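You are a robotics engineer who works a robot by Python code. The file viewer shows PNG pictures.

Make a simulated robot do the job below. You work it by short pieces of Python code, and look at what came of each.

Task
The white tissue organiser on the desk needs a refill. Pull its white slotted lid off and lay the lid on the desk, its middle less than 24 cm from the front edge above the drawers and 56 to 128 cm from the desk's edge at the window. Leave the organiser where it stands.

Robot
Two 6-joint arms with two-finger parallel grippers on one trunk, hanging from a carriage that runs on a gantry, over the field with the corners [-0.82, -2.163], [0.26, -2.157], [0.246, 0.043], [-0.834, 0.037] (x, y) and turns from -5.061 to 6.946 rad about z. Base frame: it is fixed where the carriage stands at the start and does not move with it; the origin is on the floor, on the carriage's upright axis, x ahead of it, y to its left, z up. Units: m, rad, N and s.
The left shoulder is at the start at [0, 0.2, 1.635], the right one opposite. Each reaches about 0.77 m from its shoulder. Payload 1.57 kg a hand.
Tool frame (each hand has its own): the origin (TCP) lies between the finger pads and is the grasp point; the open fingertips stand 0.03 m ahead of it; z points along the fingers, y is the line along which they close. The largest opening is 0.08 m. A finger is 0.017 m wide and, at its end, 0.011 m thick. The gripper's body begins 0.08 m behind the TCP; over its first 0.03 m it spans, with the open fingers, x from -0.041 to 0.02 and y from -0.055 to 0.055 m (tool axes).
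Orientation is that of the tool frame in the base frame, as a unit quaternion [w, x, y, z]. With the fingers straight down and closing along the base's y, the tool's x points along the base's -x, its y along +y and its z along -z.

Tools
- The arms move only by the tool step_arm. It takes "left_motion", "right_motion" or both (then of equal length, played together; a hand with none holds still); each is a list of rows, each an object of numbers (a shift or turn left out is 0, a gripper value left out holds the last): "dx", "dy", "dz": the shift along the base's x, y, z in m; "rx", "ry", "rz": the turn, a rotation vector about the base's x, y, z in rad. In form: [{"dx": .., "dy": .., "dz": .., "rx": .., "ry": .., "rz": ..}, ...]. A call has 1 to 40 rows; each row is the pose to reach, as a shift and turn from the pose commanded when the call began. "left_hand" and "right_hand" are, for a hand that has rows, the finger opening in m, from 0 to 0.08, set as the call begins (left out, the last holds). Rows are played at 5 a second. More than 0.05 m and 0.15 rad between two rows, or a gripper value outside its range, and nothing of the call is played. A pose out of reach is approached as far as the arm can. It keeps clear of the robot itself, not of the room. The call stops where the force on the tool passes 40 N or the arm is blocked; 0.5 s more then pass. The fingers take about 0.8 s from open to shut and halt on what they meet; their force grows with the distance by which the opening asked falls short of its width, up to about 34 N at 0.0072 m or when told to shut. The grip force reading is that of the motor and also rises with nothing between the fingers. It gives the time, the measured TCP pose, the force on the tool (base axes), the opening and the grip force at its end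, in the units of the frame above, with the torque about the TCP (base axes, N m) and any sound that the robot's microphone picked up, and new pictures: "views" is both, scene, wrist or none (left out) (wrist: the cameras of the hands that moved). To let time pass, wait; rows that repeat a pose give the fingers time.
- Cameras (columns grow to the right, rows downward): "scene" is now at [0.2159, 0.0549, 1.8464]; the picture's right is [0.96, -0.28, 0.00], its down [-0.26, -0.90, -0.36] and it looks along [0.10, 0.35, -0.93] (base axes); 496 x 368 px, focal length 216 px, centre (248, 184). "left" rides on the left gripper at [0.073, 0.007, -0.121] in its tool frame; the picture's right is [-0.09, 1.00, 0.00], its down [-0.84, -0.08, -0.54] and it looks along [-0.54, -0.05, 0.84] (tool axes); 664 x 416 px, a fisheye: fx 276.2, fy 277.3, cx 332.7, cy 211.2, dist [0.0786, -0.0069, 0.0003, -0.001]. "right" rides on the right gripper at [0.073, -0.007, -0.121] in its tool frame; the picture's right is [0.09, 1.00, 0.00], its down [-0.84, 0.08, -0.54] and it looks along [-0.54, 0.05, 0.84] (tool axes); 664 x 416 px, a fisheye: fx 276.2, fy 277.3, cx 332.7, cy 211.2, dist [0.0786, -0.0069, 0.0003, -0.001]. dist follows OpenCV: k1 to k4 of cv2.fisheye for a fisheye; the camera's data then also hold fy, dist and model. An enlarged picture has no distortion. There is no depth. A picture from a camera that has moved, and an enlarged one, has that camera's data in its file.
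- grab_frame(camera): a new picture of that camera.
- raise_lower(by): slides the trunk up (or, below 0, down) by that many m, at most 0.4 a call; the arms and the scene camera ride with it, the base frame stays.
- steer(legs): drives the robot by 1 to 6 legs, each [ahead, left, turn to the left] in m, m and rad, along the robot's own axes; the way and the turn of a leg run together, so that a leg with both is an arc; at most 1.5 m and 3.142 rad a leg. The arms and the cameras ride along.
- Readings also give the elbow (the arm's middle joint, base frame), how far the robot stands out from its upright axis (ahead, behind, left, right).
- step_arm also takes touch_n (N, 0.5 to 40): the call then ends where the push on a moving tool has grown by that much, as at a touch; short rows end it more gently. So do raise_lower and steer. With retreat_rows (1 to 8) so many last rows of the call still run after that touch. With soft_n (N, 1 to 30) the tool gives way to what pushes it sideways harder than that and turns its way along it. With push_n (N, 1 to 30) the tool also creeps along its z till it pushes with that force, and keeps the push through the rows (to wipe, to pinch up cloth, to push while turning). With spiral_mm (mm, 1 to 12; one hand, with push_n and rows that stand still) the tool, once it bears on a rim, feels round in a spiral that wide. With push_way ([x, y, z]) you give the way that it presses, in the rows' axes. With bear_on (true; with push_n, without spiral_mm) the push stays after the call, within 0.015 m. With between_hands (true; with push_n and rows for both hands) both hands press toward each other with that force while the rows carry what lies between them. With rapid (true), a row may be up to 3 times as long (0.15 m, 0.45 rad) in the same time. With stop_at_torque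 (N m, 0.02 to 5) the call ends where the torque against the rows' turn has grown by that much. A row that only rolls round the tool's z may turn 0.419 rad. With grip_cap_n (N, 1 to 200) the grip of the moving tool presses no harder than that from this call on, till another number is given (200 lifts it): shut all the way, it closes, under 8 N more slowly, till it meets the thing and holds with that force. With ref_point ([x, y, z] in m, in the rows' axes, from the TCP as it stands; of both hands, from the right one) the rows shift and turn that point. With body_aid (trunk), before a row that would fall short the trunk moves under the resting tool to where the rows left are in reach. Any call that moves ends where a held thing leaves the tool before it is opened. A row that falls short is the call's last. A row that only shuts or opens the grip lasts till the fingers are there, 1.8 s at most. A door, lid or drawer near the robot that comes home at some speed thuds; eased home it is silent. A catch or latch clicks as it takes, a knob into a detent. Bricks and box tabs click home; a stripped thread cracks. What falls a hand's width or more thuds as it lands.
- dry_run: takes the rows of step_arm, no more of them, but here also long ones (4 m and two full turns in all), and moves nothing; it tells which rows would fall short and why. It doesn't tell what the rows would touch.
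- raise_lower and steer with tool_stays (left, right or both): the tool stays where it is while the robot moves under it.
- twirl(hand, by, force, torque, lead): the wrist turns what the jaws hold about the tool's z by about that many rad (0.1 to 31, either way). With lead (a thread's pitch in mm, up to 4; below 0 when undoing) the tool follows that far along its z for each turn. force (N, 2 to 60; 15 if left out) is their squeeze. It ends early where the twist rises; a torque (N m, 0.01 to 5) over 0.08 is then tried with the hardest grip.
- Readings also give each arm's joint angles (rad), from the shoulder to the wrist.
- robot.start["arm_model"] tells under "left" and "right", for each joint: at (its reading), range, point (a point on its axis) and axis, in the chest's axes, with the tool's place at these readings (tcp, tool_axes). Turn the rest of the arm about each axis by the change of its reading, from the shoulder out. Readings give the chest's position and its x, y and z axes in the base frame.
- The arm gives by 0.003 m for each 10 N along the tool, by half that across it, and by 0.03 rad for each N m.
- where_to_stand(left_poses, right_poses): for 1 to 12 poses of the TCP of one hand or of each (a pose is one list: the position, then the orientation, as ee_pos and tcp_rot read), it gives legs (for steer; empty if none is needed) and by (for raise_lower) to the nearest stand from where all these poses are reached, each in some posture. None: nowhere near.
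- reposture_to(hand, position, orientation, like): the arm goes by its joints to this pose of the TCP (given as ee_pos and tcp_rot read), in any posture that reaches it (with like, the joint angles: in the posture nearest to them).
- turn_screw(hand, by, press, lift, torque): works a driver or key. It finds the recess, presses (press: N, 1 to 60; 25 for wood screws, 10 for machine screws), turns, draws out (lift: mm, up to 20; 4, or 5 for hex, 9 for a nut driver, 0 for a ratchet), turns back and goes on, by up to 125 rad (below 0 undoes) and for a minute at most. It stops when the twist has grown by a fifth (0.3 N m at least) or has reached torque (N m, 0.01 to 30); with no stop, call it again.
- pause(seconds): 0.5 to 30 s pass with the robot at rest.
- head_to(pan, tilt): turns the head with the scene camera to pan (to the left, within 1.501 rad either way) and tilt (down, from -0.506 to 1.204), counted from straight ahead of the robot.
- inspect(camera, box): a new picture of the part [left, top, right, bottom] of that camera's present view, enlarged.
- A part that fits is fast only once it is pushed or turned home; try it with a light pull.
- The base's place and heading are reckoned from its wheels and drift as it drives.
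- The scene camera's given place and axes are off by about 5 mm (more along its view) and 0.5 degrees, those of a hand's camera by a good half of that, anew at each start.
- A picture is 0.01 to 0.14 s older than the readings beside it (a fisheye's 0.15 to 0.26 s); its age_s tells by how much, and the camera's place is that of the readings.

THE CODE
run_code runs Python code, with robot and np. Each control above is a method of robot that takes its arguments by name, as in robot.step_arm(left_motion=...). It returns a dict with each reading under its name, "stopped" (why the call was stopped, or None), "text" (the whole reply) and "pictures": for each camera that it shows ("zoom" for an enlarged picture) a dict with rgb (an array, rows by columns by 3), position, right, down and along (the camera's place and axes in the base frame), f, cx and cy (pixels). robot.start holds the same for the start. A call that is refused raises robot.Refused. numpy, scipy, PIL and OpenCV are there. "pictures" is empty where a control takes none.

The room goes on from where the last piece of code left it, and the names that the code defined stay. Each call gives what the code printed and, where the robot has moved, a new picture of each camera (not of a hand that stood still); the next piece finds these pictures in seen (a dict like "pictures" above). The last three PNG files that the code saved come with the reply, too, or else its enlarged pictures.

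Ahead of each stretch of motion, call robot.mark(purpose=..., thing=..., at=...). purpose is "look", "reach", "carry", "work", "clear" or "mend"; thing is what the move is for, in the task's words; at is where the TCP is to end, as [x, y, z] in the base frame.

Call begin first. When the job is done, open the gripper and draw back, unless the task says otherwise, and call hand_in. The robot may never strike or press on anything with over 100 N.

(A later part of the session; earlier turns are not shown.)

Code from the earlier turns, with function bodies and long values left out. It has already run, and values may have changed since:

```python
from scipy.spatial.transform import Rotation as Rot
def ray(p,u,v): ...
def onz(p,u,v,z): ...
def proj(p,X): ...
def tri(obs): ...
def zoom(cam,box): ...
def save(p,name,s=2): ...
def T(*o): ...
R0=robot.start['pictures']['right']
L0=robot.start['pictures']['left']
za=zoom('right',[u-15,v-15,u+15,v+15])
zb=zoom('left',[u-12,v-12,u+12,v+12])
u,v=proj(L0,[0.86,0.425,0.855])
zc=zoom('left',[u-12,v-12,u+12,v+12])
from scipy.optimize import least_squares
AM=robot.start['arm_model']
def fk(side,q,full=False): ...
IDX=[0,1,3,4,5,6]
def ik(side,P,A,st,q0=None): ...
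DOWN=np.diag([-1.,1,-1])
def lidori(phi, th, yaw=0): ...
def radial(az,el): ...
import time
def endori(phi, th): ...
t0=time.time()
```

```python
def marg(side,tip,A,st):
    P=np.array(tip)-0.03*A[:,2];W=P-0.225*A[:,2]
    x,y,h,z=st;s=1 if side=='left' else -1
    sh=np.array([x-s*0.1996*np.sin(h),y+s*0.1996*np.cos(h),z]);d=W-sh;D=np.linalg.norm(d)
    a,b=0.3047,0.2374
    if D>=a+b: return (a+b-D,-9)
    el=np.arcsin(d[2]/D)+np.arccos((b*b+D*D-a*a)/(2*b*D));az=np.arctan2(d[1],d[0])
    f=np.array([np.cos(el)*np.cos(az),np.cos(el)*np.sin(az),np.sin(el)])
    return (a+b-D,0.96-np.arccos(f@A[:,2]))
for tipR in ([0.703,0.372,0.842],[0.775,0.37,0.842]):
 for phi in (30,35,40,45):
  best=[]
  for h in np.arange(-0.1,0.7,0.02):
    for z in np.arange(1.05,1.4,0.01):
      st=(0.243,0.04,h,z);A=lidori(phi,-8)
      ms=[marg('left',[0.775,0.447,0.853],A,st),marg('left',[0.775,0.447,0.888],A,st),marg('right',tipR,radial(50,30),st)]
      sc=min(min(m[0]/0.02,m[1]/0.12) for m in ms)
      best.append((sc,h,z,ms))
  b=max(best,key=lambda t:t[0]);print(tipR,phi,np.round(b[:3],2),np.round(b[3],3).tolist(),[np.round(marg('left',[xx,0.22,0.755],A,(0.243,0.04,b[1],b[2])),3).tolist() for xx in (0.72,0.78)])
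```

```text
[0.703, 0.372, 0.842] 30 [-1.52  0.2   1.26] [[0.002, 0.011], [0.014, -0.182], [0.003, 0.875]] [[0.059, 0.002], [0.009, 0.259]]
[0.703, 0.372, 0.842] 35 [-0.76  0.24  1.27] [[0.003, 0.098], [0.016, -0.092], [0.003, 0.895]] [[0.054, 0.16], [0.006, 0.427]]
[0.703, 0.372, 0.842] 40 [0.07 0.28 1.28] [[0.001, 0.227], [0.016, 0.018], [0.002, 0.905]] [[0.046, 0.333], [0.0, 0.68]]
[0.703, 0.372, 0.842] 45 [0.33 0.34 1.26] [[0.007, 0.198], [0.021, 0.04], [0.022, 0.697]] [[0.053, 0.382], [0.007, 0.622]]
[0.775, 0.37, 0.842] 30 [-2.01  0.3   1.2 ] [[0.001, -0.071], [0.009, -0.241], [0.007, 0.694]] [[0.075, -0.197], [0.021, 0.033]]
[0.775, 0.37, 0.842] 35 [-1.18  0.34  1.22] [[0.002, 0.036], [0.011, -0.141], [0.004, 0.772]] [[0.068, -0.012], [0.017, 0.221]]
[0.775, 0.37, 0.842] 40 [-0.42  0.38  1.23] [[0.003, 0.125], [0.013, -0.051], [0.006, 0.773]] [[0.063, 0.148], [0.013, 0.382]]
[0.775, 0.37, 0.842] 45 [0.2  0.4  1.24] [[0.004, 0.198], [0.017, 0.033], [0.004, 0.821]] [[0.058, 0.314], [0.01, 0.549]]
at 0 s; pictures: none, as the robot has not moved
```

```python
for tipR in ([0.703,0.372,0.842],[0.775,0.37,0.842]):
 for yy,th in ((0.447,-7),(0.52,8)):
  for phi in (30,35,40,45,50):
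   best=[]
   for h in np.arange(-0.1,0.7,0.02):
    for z in np.arange(1.12,1.34,0.01):
      st=(0.243,0.04,h,z);A=lidori(phi,th)
      ms=[marg('left',[0.765,yy,0.853],A,st),marg('left',[0.765,yy,0.868],A,st),marg('right',tipR,radial(50,30),st)]
      sc=min(min(m[0]/0.02,m[1]/0.12) for m in ms)
      best.append((sc,h,z,ms))
   b=max(best,key=lambda t:t[0]);print(tipR[0],yy,phi,np.round(b[:3],2),np.round(b[3],3).tolist(),[np.round(marg('left',[xx,yy-0.225,0.755],A,(0.243,0.04,b[1],b[2]+0.05)),3).tolist() for xx in (0.66,0.72)])
```

```text
0.703 0.447 30 [-0.47  0.24  1.27] [[0.002, 0.052], [0.007, -0.057], [0.003, 0.895]] [[0.059, 0.162], [0.015, 0.346]]
0.703 0.447 35 [0.11 0.3  1.27] [[0.002, 0.123], [0.008, 0.02], [0.011, 0.8]] [[0.055, 0.292], [0.013, 0.479]]
0.703 0.447 40 [0.4  0.32 1.27] [[0.008, 0.129], [0.014, 0.052], [0.013, 0.777]] [[0.054, 0.421], [0.014, 0.591]]
0.703 0.447 45 [0.67 0.32 1.27] [[0.015, 0.154], [0.022, 0.089], [0.013, 0.777]] [[0.053, 0.557], [0.014, 0.707]]
0.703 0.447 50 [1.05 0.34 1.26] [[0.021, 0.183], [0.028, 0.126], [0.022, 0.697]] [[0.055, 0.657], [0.017, 0.782]]
0.703 0.52 30 [0.11 0.2  1.26] [[0.005, 0.102], [0.01, 0.013], [0.003, 0.875]] [[0.071, 0.124], [0.027, 0.27]]
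0.703 0.52 35 [0.41 0.26 1.25] [[0.008, 0.133], [0.013, 0.054], [0.016, 0.714]] [[0.074, 0.211], [0.031, 0.345]]
0.703 0.52 40 [0.64 0.26 1.25] [[0.016, 0.145], [0.022, 0.077], [0.016, 0.714]] [[0.076, 0.338], [0.035, 0.452]]
0.703 0.52 45 [0.94 0.3  1.24] [[0.019, 0.189], [0.025, 0.125], [0.027, 0.623]] [[0.077, 0.438], [0.037, 0.543]]
0.703 0.52 50 [1.22 0.28 1.24] [[0.026, 0.221], [0.032, 0.163], [0.024, 0.639]] [[0.076, 0.581], [0.038, 0.672]]
0.775 0.447 30 [-1.13  0.36  1.2 ] [[0.0, -0.027], [0.004, -0.135], [0.017, 0.607]] [[0.088, -0.108], [0.039, 0.048]]
0.775 0.447 35 [-0.23  0.38  1.23] [[0.002, 0.07], [0.006, -0.028], [0.006, 0.773]] [[0.073, 0.131], [0.027, 0.291]]
0.775 0.447 40 [0.2  0.4  1.24] [[0.005, 0.111], [0.01, 0.032], [0.004, 0.821]] [[0.066, 0.3], [0.023, 0.456]]
0.775 0.447 45 [0.51 0.44 1.23] [[0.01, 0.128], [0.016, 0.063], [0.015, 0.681]] [[0.069, 0.393], [0.026, 0.534]]
0.775 0.447 50 [0.77 0.44 1.23] [[0.017, 0.163], [0.023, 0.106], [0.015, 0.681]] [[0.067, 0.533], [0.026, 0.66]]
0.775 0.52 30 [-0.18  0.32  1.2 ] [[0.001, 0.084], [0.004, -0.022], [0.01, 0.66]] [[0.093, -0.098], [0.045, 0.045]]
0.775 0.52 35 [0.16 0.34 1.22] [[0.003, 0.144], [0.008, 0.056], [0.004, 0.772]] [[0.084, 0.101], [0.038, 0.238]]
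0.775 0.52 40 [0.41 0.38 1.21] [[0.008, 0.143], [0.013, 0.073], [0.015, 0.638]] [[0.088, 0.189], [0.043, 0.313]]
0.775 0.52 45 [0.76 0.38 1.21] [[0.015, 0.16], [0.02, 0.098], [0.015, 0.638]] [[0.089, 0.32], [0.046, 0.428]]
0.775 0.52 50 [1.01 0.4  1.2 ] [[0.02, 0.187], [0.025, 0.131], [0.023, 0.563]] [[0.092, 0.42], [0.05, 0.518]]
at 0 s; pictures: none, as the robot has not moved
```

```python
tipR=[0.765,0.368,0.843]
for phi in (45,48,50):
   best=[]
   for h in np.arange(0.2,0.6,0.01):
    for z in np.arange(1.18,1.3,0.005):
      st=(0.243,0.04,h,z);A=lidori(phi,-7)
      ms=[marg('left',[0.768,0.447,0.854],A,st),marg('left',[0.768,0.447,0.872],A,st),marg('right',tipR,radial(50,30),st)]
      sc=min(min(m[0]/0.02,m[1]/0.12) for m in ms)
      best.append((sc,h,z,ms))
   b=max(best,key=lambda t:t[0]);print(phi,np.round(b[:3],3),np.round(b[3],3).tolist())
def quat(A): x,y,z,w=Rot.from_matrix(A).as_quat();return [float(w),float(x),float(y),float(z)]
AL=lidori(48,-7);AR=radial(50,30)
PL=np.array([0.768,0.447,0.854])-0.03*AL[:,2];PR=np.array(tipR)-0.03*AR[:,2]
st=(0.243,0.04,0.40,1.24)
print(ik('left',PL,AL,st),ik('right',PR,AR,st))
r=robot.where_to_stand(left_poses=[PL.tolist()+quat(AL),(PL+[0,0,0.018]).tolist()+quat(AL)],right_poses=[PR.tolist()+quat(AR)])
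print(r['text'])
```

```text
45 [0.494 0.42  1.235] [[0.01, 0.138], [0.016, 0.059], [0.017, 0.677]]
48 [0.697 0.42  1.235] [[0.014, 0.156], [0.021, 0.084], [0.017, 0.677]]
50 [0.813 0.42  1.235] [[0.016, 0.173], [0.023, 0.104], [0.017, 0.677]]
(array([ 0.1332,  0.8246,  0.    ,  0.7374,  0.5971, -0.9219, -0.6875]), np.float64(2.2829286390916462e-08)) (array([-0.4478,  0.7449,  0.    ,  0.6697,  0.0601, -0.3682, -0.0685]), np.float64(2.446929797728911e-10))
legs: None
by: None
at 0 s; pictures: scene
```

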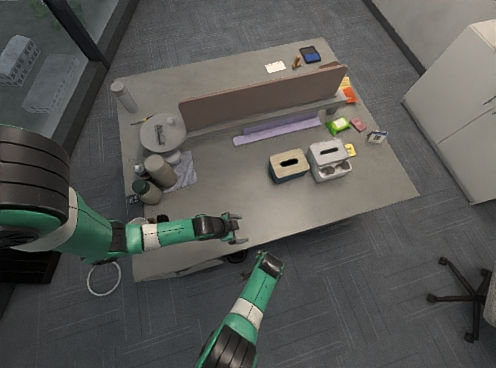

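```python
def marg(side,tip,A,st,flip=False):
    P=np.array(tip)-0.03*A[:,2];W=P-0.225*A[:,2]
    x,y,h,z=st;s=1 if side=='left' else -1
    sh=np.array([x-s*0.1996*np.sin(h),y+s*0.1996*np.cos(h),z]);d=W-sh;D=np.linalg.norm(d)
    a,b=0.3047,0.2374
    if D>=a+b: return (a+b-D,-9)
    el=np.arcsin(d[2]/D)+np.arccos((b*b+D*D-a*a)/(2*b*D))+0.1414;az=np.arctan2(d[1],d[0])
    f=np.array([np.cos(el)*np.cos(az),np.cos(el)*np.sin(az),np.sin(el)])
    if flip:
        l=np.array([-np.sin(az),np.cos(az),0]);u=np.cross(f,l)
        return (a+b-D,2.862-abs(np.arctan2(l@A[:,2],u@A[:,2])))
    return (a+b-D,0.96-np.arccos(f@A[:,2]))
for yy,th,flip,phis in ((0.447,-5,False,(50,55,60)),(0.52,8,False,(45,50,55)),(0.447,-7,True,(30,35,40))):
  for phi in phis:
   best=[];A=lidori(phi,th)
   for h in np.arange(0.0,0.7,0.02):
    for z in np.arange(1.05,1.32,0.01):
      st=(0.244,0.041,h,z)
      ms=[marg('left',[0.766,yy,0.855],A,st,flip),marg('left',[0.766,yy,0.87],A,st,flip),marg('right',[0.762,0.367,0.843],AR,st)]
      sc=min(min(m[0]/0.02,m[1]/0.08) for m in ms)
      best.append((sc,h,z,ms))
   b=max(best,key=lambda t:t[0]);print(yy,flip,phi,np.round(b[:3],3),np.round(b[3],3).tolist())
def Rq(q): return Rot.from_quat([q[1],q[2],q[3],q[0]]).as_matrix()
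def row(P0,A0,P,A):
    d=np.array(P)-P0;rv=Rot.from_matrix(A@A0.T).as_rotvec()
    return dict(zip(['dx','dy','dz','rx','ry','rz'],map(float,np.r_[d,rv])))
cur=robot.start
def equiv(tip,A,st):
    Rb=Rot.from_euler('z',st[2]).as_matrix();P=np.array(tip)-0.03*A[:,2]
    return Rb.T@(P-[st[0],st[1],st[3]])+cur['chest position'],Rb.T@A
st=(0.244,0.041,0.45,1.25);A=lidori(52,-5)
L=[row(np.array(cur['left_ee_pos']),Rq(cur['left_tcp_rot']),*equiv([0.766,0.447,z],A,st)) for z in (0.9,0.88,0.87,0.86,0.85,0.84,0.83)]
Rr=[row(np.array(cur['right_ee_pos']),Rq(cur['right_tcp_rot']),*equiv([0.762,0.367,z],AR,st)) for z in (0.9,0.88,0.86,0.85,0.84,0.83,0.82)]
print(robot.dry_run(left_motion=L,right_motion=Rr)['text'])
```

```text
0.447 False 50 [0.618 0.44  1.25 ] [[0.012, 0.132], [0.019, 0.064], [0.016, 0.577]]
0.447 False 55 [1.005 0.44  1.24 ] [[0.02, 0.152], [0.027, 0.094], [0.021, 0.519]]
0.447 False 60 [1.35 0.46 1.22] [[0.027, 0.172], [0.034, 0.12], [0.035, 0.4]]
0.52 False 45 [0.481 0.38  1.23 ] [[0.01, 0.114], [0.015, 0.04], [0.017, 0.525]]
0.52 False 50 [0.705 0.42  1.21 ] [[0.014, 0.12], [0.019, 0.056], [0.033, 0.385]]
0.52 False 55 [1.014 0.42  1.2  ] [[0.02, 0.138], [0.026, 0.081], [0.038, 0.34]]
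0.447 True 30 [1.186 0.04  1.05 ] [[0.076, 0.096], [0.075, 0.1], [0.024, 0.106]]
0.447 True 35 [1.433 0.12  1.08 ] [[0.079, 0.115], [0.079, 0.118], [0.03, 0.125]]
0.447 True 40 [1.745 0.36  1.17 ] [[0.035, 0.145], [0.038, 0.14], [0.041, 0.259]]
left hand would fall short: row 1, 2, 3 (row 1: joint 5 at its end (1 is at the shoulder); short by 0.294 m and 0.349 rad; another posture of the arm reaches the last pose; with body_aid the robot looks for a place from which the rows are in reach)
right hand would fall short: row 1, 2, 3, 4, 5, 6, 7 (row 1: joint 5 at its end (1 is at the shoulder); short by 0.422 m and 1.117 rad; another posture of the arm reaches the last pose; with body_aid the robot looks for a place from which the rows are in reach)
at 0 s; pictures: scene
```

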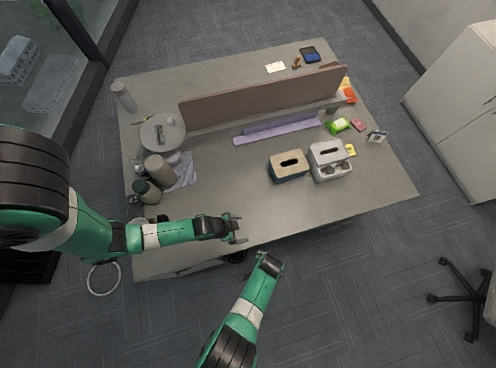

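```python
def jpath(side,cur,q1,n,h=0.0):
    q0=np.array(cur[side+'_joint angles']);Rb=np.array(cur['chest axes']).T if h is None else Rot.from_euler('z',h).as_matrix()
    p0,a0=fk(side,q0);rows=[]
    for i in range(1,n+1):
        s=i/n;s=0.5*s+0.5*(3*s*s-2*s**3)
        p,a=fk(side,q0+(q1-q0)*s);rows.append(row(Rb@p0,Rb@a0,Rb@p,Rb@a))
    return rows
def maxstep(rows):
    v=np.array([[0]*6]+[[r[k] for k in('dx','dy','dz','rx','ry','rz')] for r in rows])
    return np.linalg.norm(np.diff(v[:,:3],axis=0),axis=1).max(),(Rot.from_rotvec(v[1:,3:])*Rot.from_rotvec(v[:-1,3:]).inv()).magnitude().max()
def tcp(tip,A): return np.array(tip)-0.03*A[:,2]
st=(0.244,0.041,0.44,1.245)
AL=lidori(53,-6);ALh=lidori(62,-6);AR=radial(50,30)
hl=tcp([0.775,0.447,0.905],ALh);hr=tcp([0.745,0.347,0.885],AR)
qL,e1=ik('left',hl,ALh,st);qR,e2=ik('right',hr,AR,st);print(qL,e1,qR,e2)
for z in (0.855,0.872): print(ik('left',tcp([0.768,0.447,z],AL),AL,st))
print(ik('right',tcp([0.762,0.367,0.84],AR),AR,st))
L=jpath('left',cur,qL,20);Rr=jpath('right',cur,qR,20);print(maxstep(L),maxstep(Rr))
L+=[row(np.array(cur['left_ee_pos']),Rq(cur['left_tcp_rot']),*equiv([0.768,0.447,z],AL,st)) for z in (0.855,0.845,0.835,0.855,0.865,0.875,0.885)]
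Rr+=[row(np.array(cur['right_ee_pos']),Rq(cur['right_tcp_rot']),*equiv([0.762,0.367,z],AR,st)) for z in (0.86,0.85,0.84,0.83,0.83,0.83,0.83)]
print(robot.dry_run(left_motion=L,right_motion=Rr)['text'])
```

```text
[ 0.1067  0.6984  0.      0.9697  0.752  -0.8232 -0.7586] 2.9907322064689165e-08 [-0.4185  0.5306  0.      1.2308  0.0188 -0.7145 -0.0213] 1.373553651593375e-08
(array([ 0.0971,  0.7942,  0.    ,  0.7106,  0.6957, -0.8065, -0.7937]), np.float64(2.253518784002189e-08))
(array([ 0.0971,  0.7759,  0.    ,  0.82  ,  0.6452, -0.878 , -0.7179]), np.float64(1.32219880092157e-08))
(array([-0.419 ,  0.6811,  0.    ,  0.7608,  0.031 , -0.3951, -0.0354]), np.float64(8.539298323139203e-10))
(np.float64(0.032853139717507224), np.float64(0.04733232930466956)) (np.float64(0.02631779768504649), np.float64(0.07247016069827085))
every row is in reach
at 0 s; pictures: scene
```

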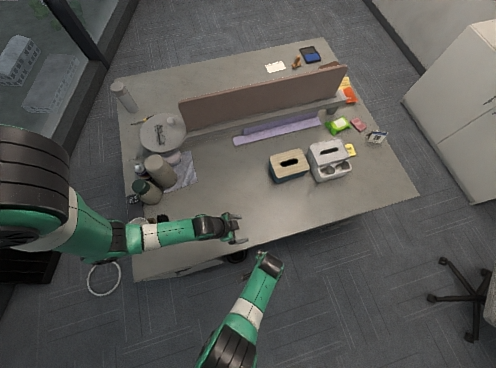

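```python
x0,y0,h0=cur['robot x, y, heading'];turn=st[2]-h0
d=Rot.from_euler('z',-h0-turn/2).apply([st[0]-x0,st[1]-y0,0])/(np.sin(turn/2)/(turn/2))
robot.mark(purpose='reach',thing='white slotted lid of the tissue organiser',at=hl.tolist())
cur=robot.steer(legs=[[float(d[0]),float(d[1]),float(turn)]]);print(cur['text'])
```

```text
t: 1.9
left_ee_pos: [0.3615, 0.3211, 1.0093]
left_tcp_rot: [0.241, -0.217, 0.944, 0.055]
left_ft_force: [0.1, 0.4, 0.3]
left_moment: [-0.03, -0.02, -0.02]
left_gripper_width: 0.0801
left_gripper_force: 0.0
left_joint angles: [0.0, -0.361, 0.0, 1.482, 0.0, -0.621, 0.0]
left_elbow: [0.0881, 0.1875, 1.3383]
right_ee_pos: [0.4679, 0.1983, 1.0095]
right_tcp_rot: [0.0, -0.224, 0.975, 0.001]
right_ft_force: [0.3, -0.2, -0.6]
right_moment: [0.04, 0.0, 0.0]
right_gripper_width: 0.0802
right_gripper_force: 0.0
right_joint angles: [-0.731, 0.569, 0.0, 0.391, 0.0, -0.96, 0.731]
right_elbow: [0.4022, 0.041, 1.3996]
trunk travel left (down, up): [-0.634, 0.002]
robot x, y, heading: [0.2433, 0.0425, 0.45]
stands out: [0.323, 0.135, 0.263, 0.289]
chest position: [0.2414, 0.0398, 1.6342]
chest axes: [[0.8998, 0.4363, 0.0001], [-0.4363, 0.8998, 0.0], [-0.0001, 0.0, 1.0]]
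head pan, tilt: [1.29, 1.201]
at 2 s; pictures: scene, right, left
```

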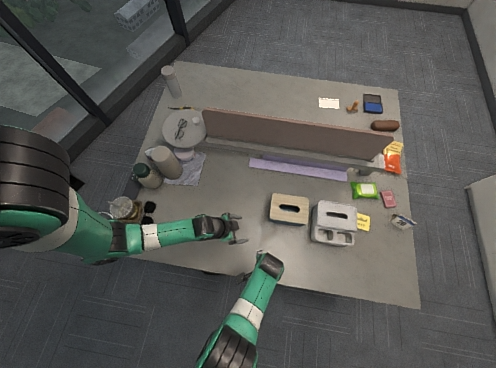

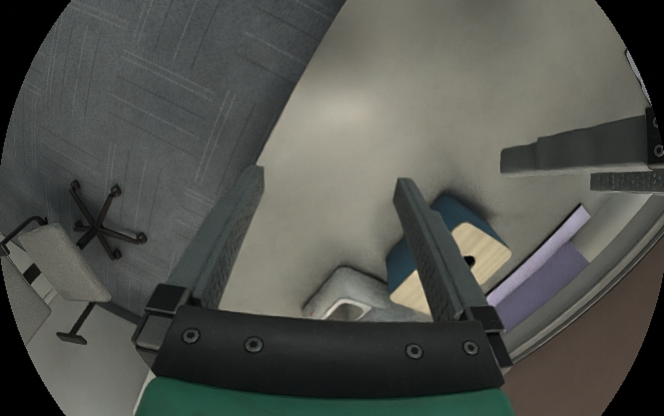

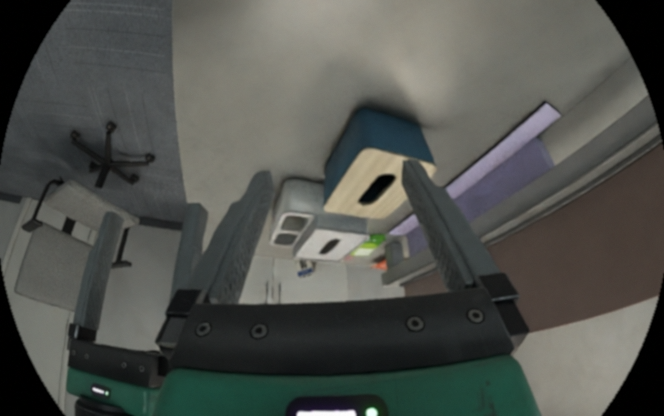

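```python
s1=zoom('scene',[298,195,372,251]);l1=zoom('left',[265,170,375,275]);S1=seen['scene'];L1=seen['left'];R1=seen['right']
save(s1,'a.png',2);save(l1,'b.png',2)
```

```text
at 2 s; pictures: a.png, b.png
```

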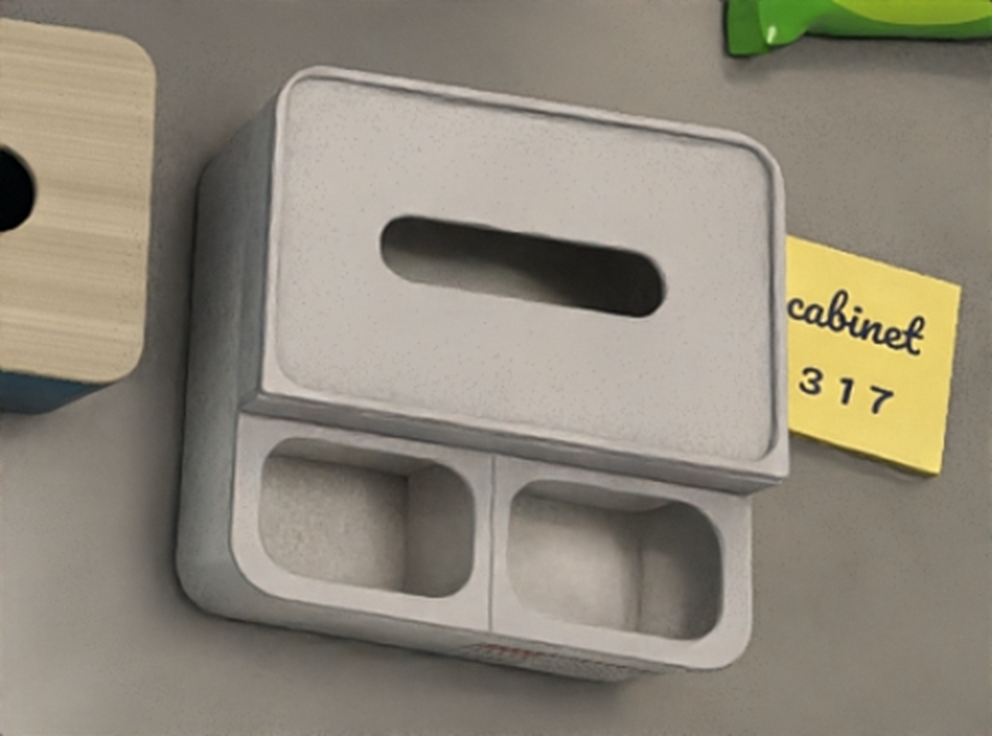

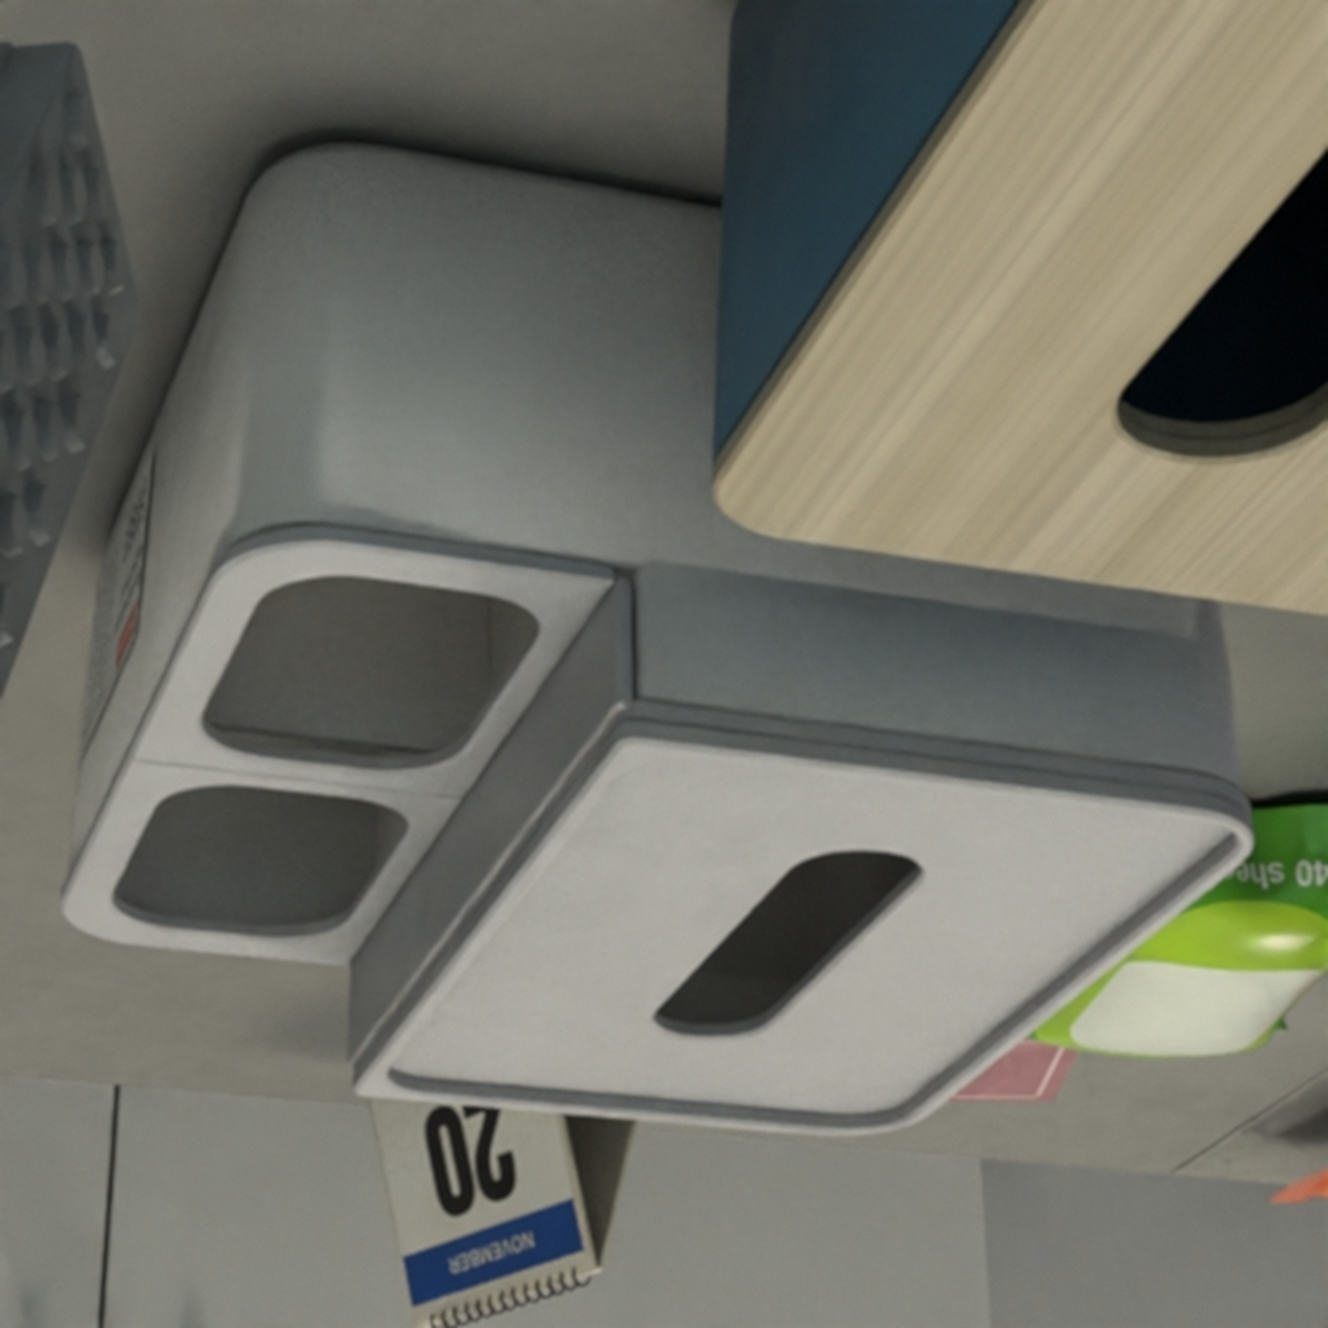

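```python
FL=T((s1,260,392),(l1,620,739));FR=T((s1,789,476),(l1,355,1092));print(FL,FR)
print('slot ends',T((s1,380,243),(l1,872,852)),T((s1,667,291),(l1,700,1036)))
print('divider',T((s1,491,631),(l1,135,761)),T((s1,495,455),(l1,458,798)))
print('pocket back L',T((s1,241,414),(l1,612,576)))
def onx(p,u,v,x,ax=0):
    o,d=ray(p,u,v); return o+d*(x-o[ax])/d[ax]
print([onx(l1,u/2,v/2,FL[0][0]) for u,v in [(640,738),(640,717),(640,699),(621,704),(635,573),(400,146)]])
l2=zoom('left',[292,218,334,262]);save(l2,'a.png',2)
```

```text
(array([0.6901, 0.4187, 0.8641]), [0.00044994170892337544, 0.00044994170892345963]) (array([0.8711, 0.4214, 0.8613]), [0.0006978035175319707, 0.0006978035175317865])
slot ends (array([0.7303, 0.4789, 0.8601]), [0.0004332946154525254, 0.0004332946154526257]) (array([0.8309, 0.4809, 0.8581]), [0.0012292354555937018, 0.001229235455593807])
divider (array([0.7814, 0.3574, 0.8351]), [0.0015615962803804304, 0.001561596280380395]) (array([0.7811, 0.4175, 0.8353]), [0.0006549141246085379, 0.0006549141246084062])
pocket back L (array([0.6922, 0.4177, 0.8341]), [0.0012395073238559012, 0.0012395073238559398])
[array([0.6901, 0.4225, 0.8636]), array([0.6901, 0.4226, 0.8599]), array([0.6901, 0.4226, 0.8567]), array([0.6901, 0.4194, 0.858 ]), array([0.6901, 0.4222, 0.8342]), array([0.6901, 0.3817, 0.7589])]
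at 2 s; pictures: a.png
```

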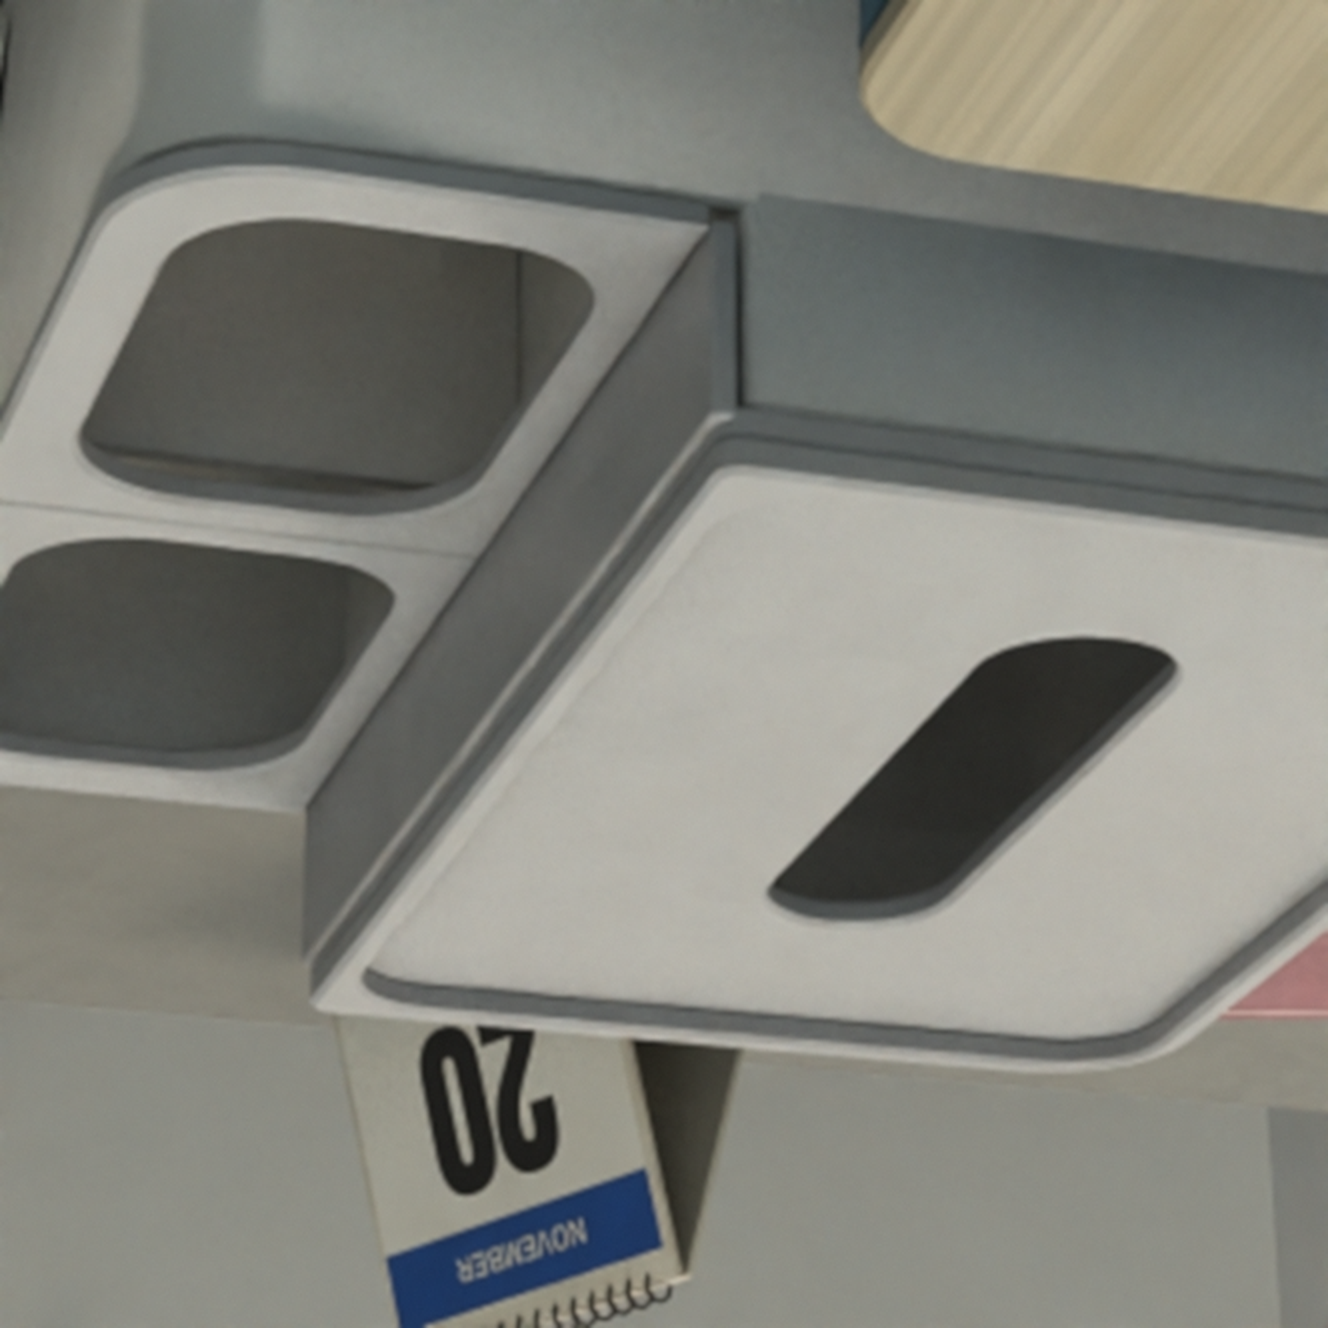

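```python
def stand(cur,z=None):
    c=cur['chest position'];a=cur['chest axes'][0];return (c[0],c[1],np.arctan2(a[1],a[0]),c[2] if z is None else z)
st=stand(cur,1.243)
AL=lidori(53,-7,0.9);ALh=lidori(60,-7,0.9);AR=radial(50,30)
hl=tcp([0.772,0.4435,0.900],ALh);hr=tcp([0.755,0.347,0.875],AR)
qL,e1=ik('left',hl,ALh,st);qR,e2=ik('right',hr,AR,st);print(qL,e1,qR,e2)
print(marg('left',[0.772,0.4435,0.861],AL,st),marg('left',[0.772,0.4435,0.878],AL,st),marg('right',[0.772,0.368,0.842],AR,st))
L=jpath('left',cur,qL,15,st[2]);Rr=jpath('right',cur,qR,15,st[2]);print(maxstep(L),maxstep(Rr))
dr=robot.dry_run(left_motion=L,right_motion=Rr)['text'];print(dr)
if 'every row' in dr:
    robot.mark(purpose='reach',thing='white slotted lid and tissue organiser',at=hl.tolist())
    cur=robot.step_arm(left_motion=L,right_motion=Rr,left_hand=0.062,right_hand=0.0);print(cur['text'])
    print(hl,hr)
```

```text
[ 0.0854  0.7178  0.      0.9512  0.7088 -0.8386 -0.7015] 3.029782103158649e-08 [-0.3887  0.5589  0.      1.1468  0.0461 -0.6593 -0.0527] 7.88249663740513e-11
(np.float64(0.011663006585843738), np.float64(0.16747803130462668)) (np.float64(0.01879965792272842), np.float64(0.093755544883112)) (np.float64(0.012559757808271899), np.float64(0.5919101637231834))
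(np.float64(0.043815921112615626), np.float64(0.06036269342551109)) (np.float64(0.035367603268713646), np.float64(0.09654555148360618))
every row is in reach
t: 5.5
left_ee_pos: [0.7444, 0.4454, 1.3076]
left_tcp_rot: [0.499, -0.038, 0.864, -0.051]
left_ft_force: [0.7, -0.4, 0.2]
left_moment: [-0.01, -0.01, 0.01]
left_gripper_width: 0.062
left_gripper_force: 0.1
left_joint angles: [0.086, 0.705, 0.0, 0.986, 0.696, -0.859, -0.679]
left_elbow: [0.3455, 0.3345, 1.4267]
right_ee_pos: [0.7388, 0.3282, 1.2831]
right_tcp_rot: [0.452, -0.367, 0.785, 0.21]
right_ft_force: [0.1, 0.2, 0.0]
right_moment: [-0.01, -0.01, -0.02]
right_gripper_width: 0.0
right_gripper_force: 23.4
right_joint angles: [-0.389, 0.557, 0.0, 1.155, 0.042, -0.668, -0.051]
right_elbow: [0.4544, -0.0002, 1.3953]
left joints allow a turn about the tool's z of: [2.269, -3.665]
right joints allow a turn about the tool's z of: [2.967, -2.967]
trunk travel left (down, up): [-0.634, 0.002]
robot x, y, heading: [0.2437, 0.0426, 0.45]
stands out: [0.672, 0.094, 0.296, 0.282]
chest position: [0.2418, 0.0399, 1.6342]
chest axes: [[0.8996, 0.4366, 0.0], [-0.4366, 0.8996, 0.0], [0.0, 0.0, 1.0]]
head pan, tilt: [1.29, 1.201]
[0.746  0.4449 0.9149] [0.7383 0.3271 0.89  ]
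at 6 s; pictures: scene, right, left
```

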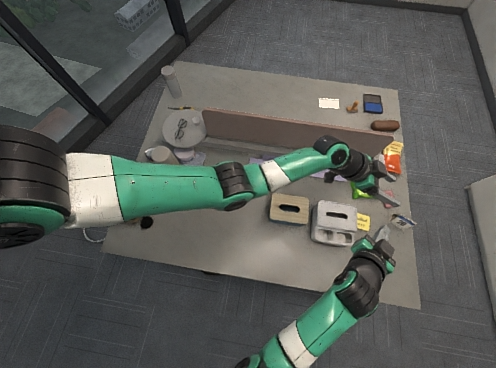

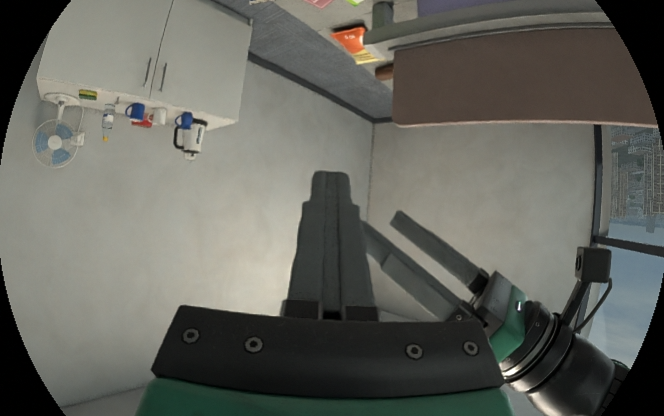

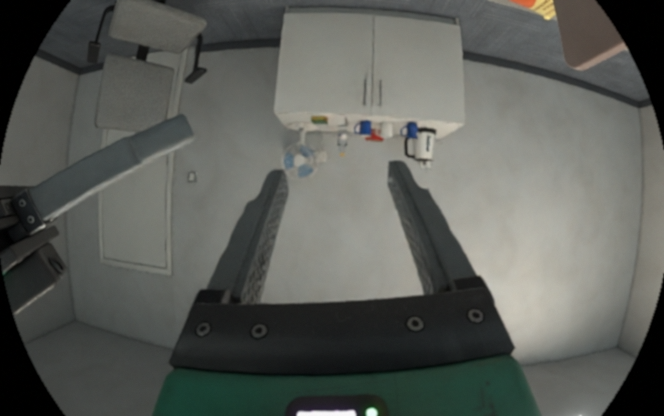

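```python
cur=robot.raise_lower(by=-0.392);print(cur['text'])
```

```text
t: 11.0
left_ee_pos: [0.7438, 0.4448, 0.917]
left_tcp_rot: [0.499, -0.038, 0.864, -0.051]
left_ft_force: [1.8, -0.1, 0.0]
left_moment: [0.03, -0.01, -0.02]
left_gripper_width: 0.062
left_gripper_force: 0.0
left_joint angles: [0.086, 0.705, 0.0, 0.99, 0.695, -0.862, -0.677]
left_elbow: [0.3472, 0.3336, 1.0322]
right_ee_pos: [0.7393, 0.3291, 0.8902]
right_tcp_rot: [0.452, -0.367, 0.785, 0.21]
right_ft_force: [-0.1, 0.4, 0.1]
right_moment: [0.01, 0.01, -0.01]
right_gripper_width: 0.0
right_gripper_force: 23.7
right_joint angles: [-0.389, 0.559, 0.0, 1.155, 0.04, -0.67, -0.049]
right_elbow: [0.4552, 0.0052, 1.0014]
trunk travel left (down, up): [-0.242, 0.394]
robot x, y, heading: [0.2437, 0.0426, 0.45]
stands out: [0.672, 0.094, 0.296, 0.282]
chest position: [0.2412, 0.0409, 1.2416]
chest axes: [[0.8996, 0.4366, 0.0], [-0.4366, 0.8996, 0.0], [0.0, 0.0, 1.0]]
head pan, tilt: [1.29, 1.201]
at 11 s; pictures: scene, right, left
```

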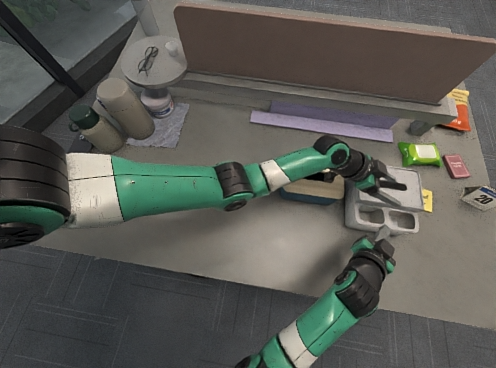

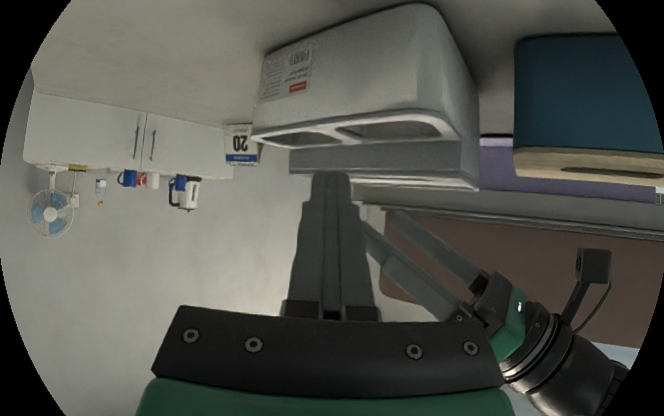

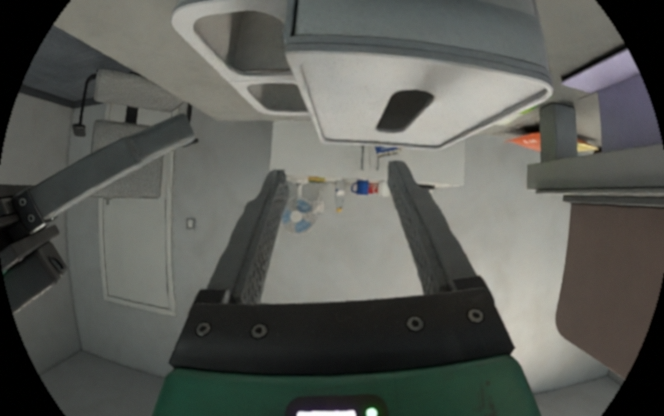

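```python
H=dict(seen);curH=cur
l3=zoom('left',[230,15,450,200]);r3=zoom('right',[280,100,490,250]);s3=zoom('scene',[335,160,440,245])
save(l3,'a.png',2);save(r3,'b.png',2);save(s3,'c.png',2)
```

```text
at 11 s; pictures: a.png, b.png, c.png
```

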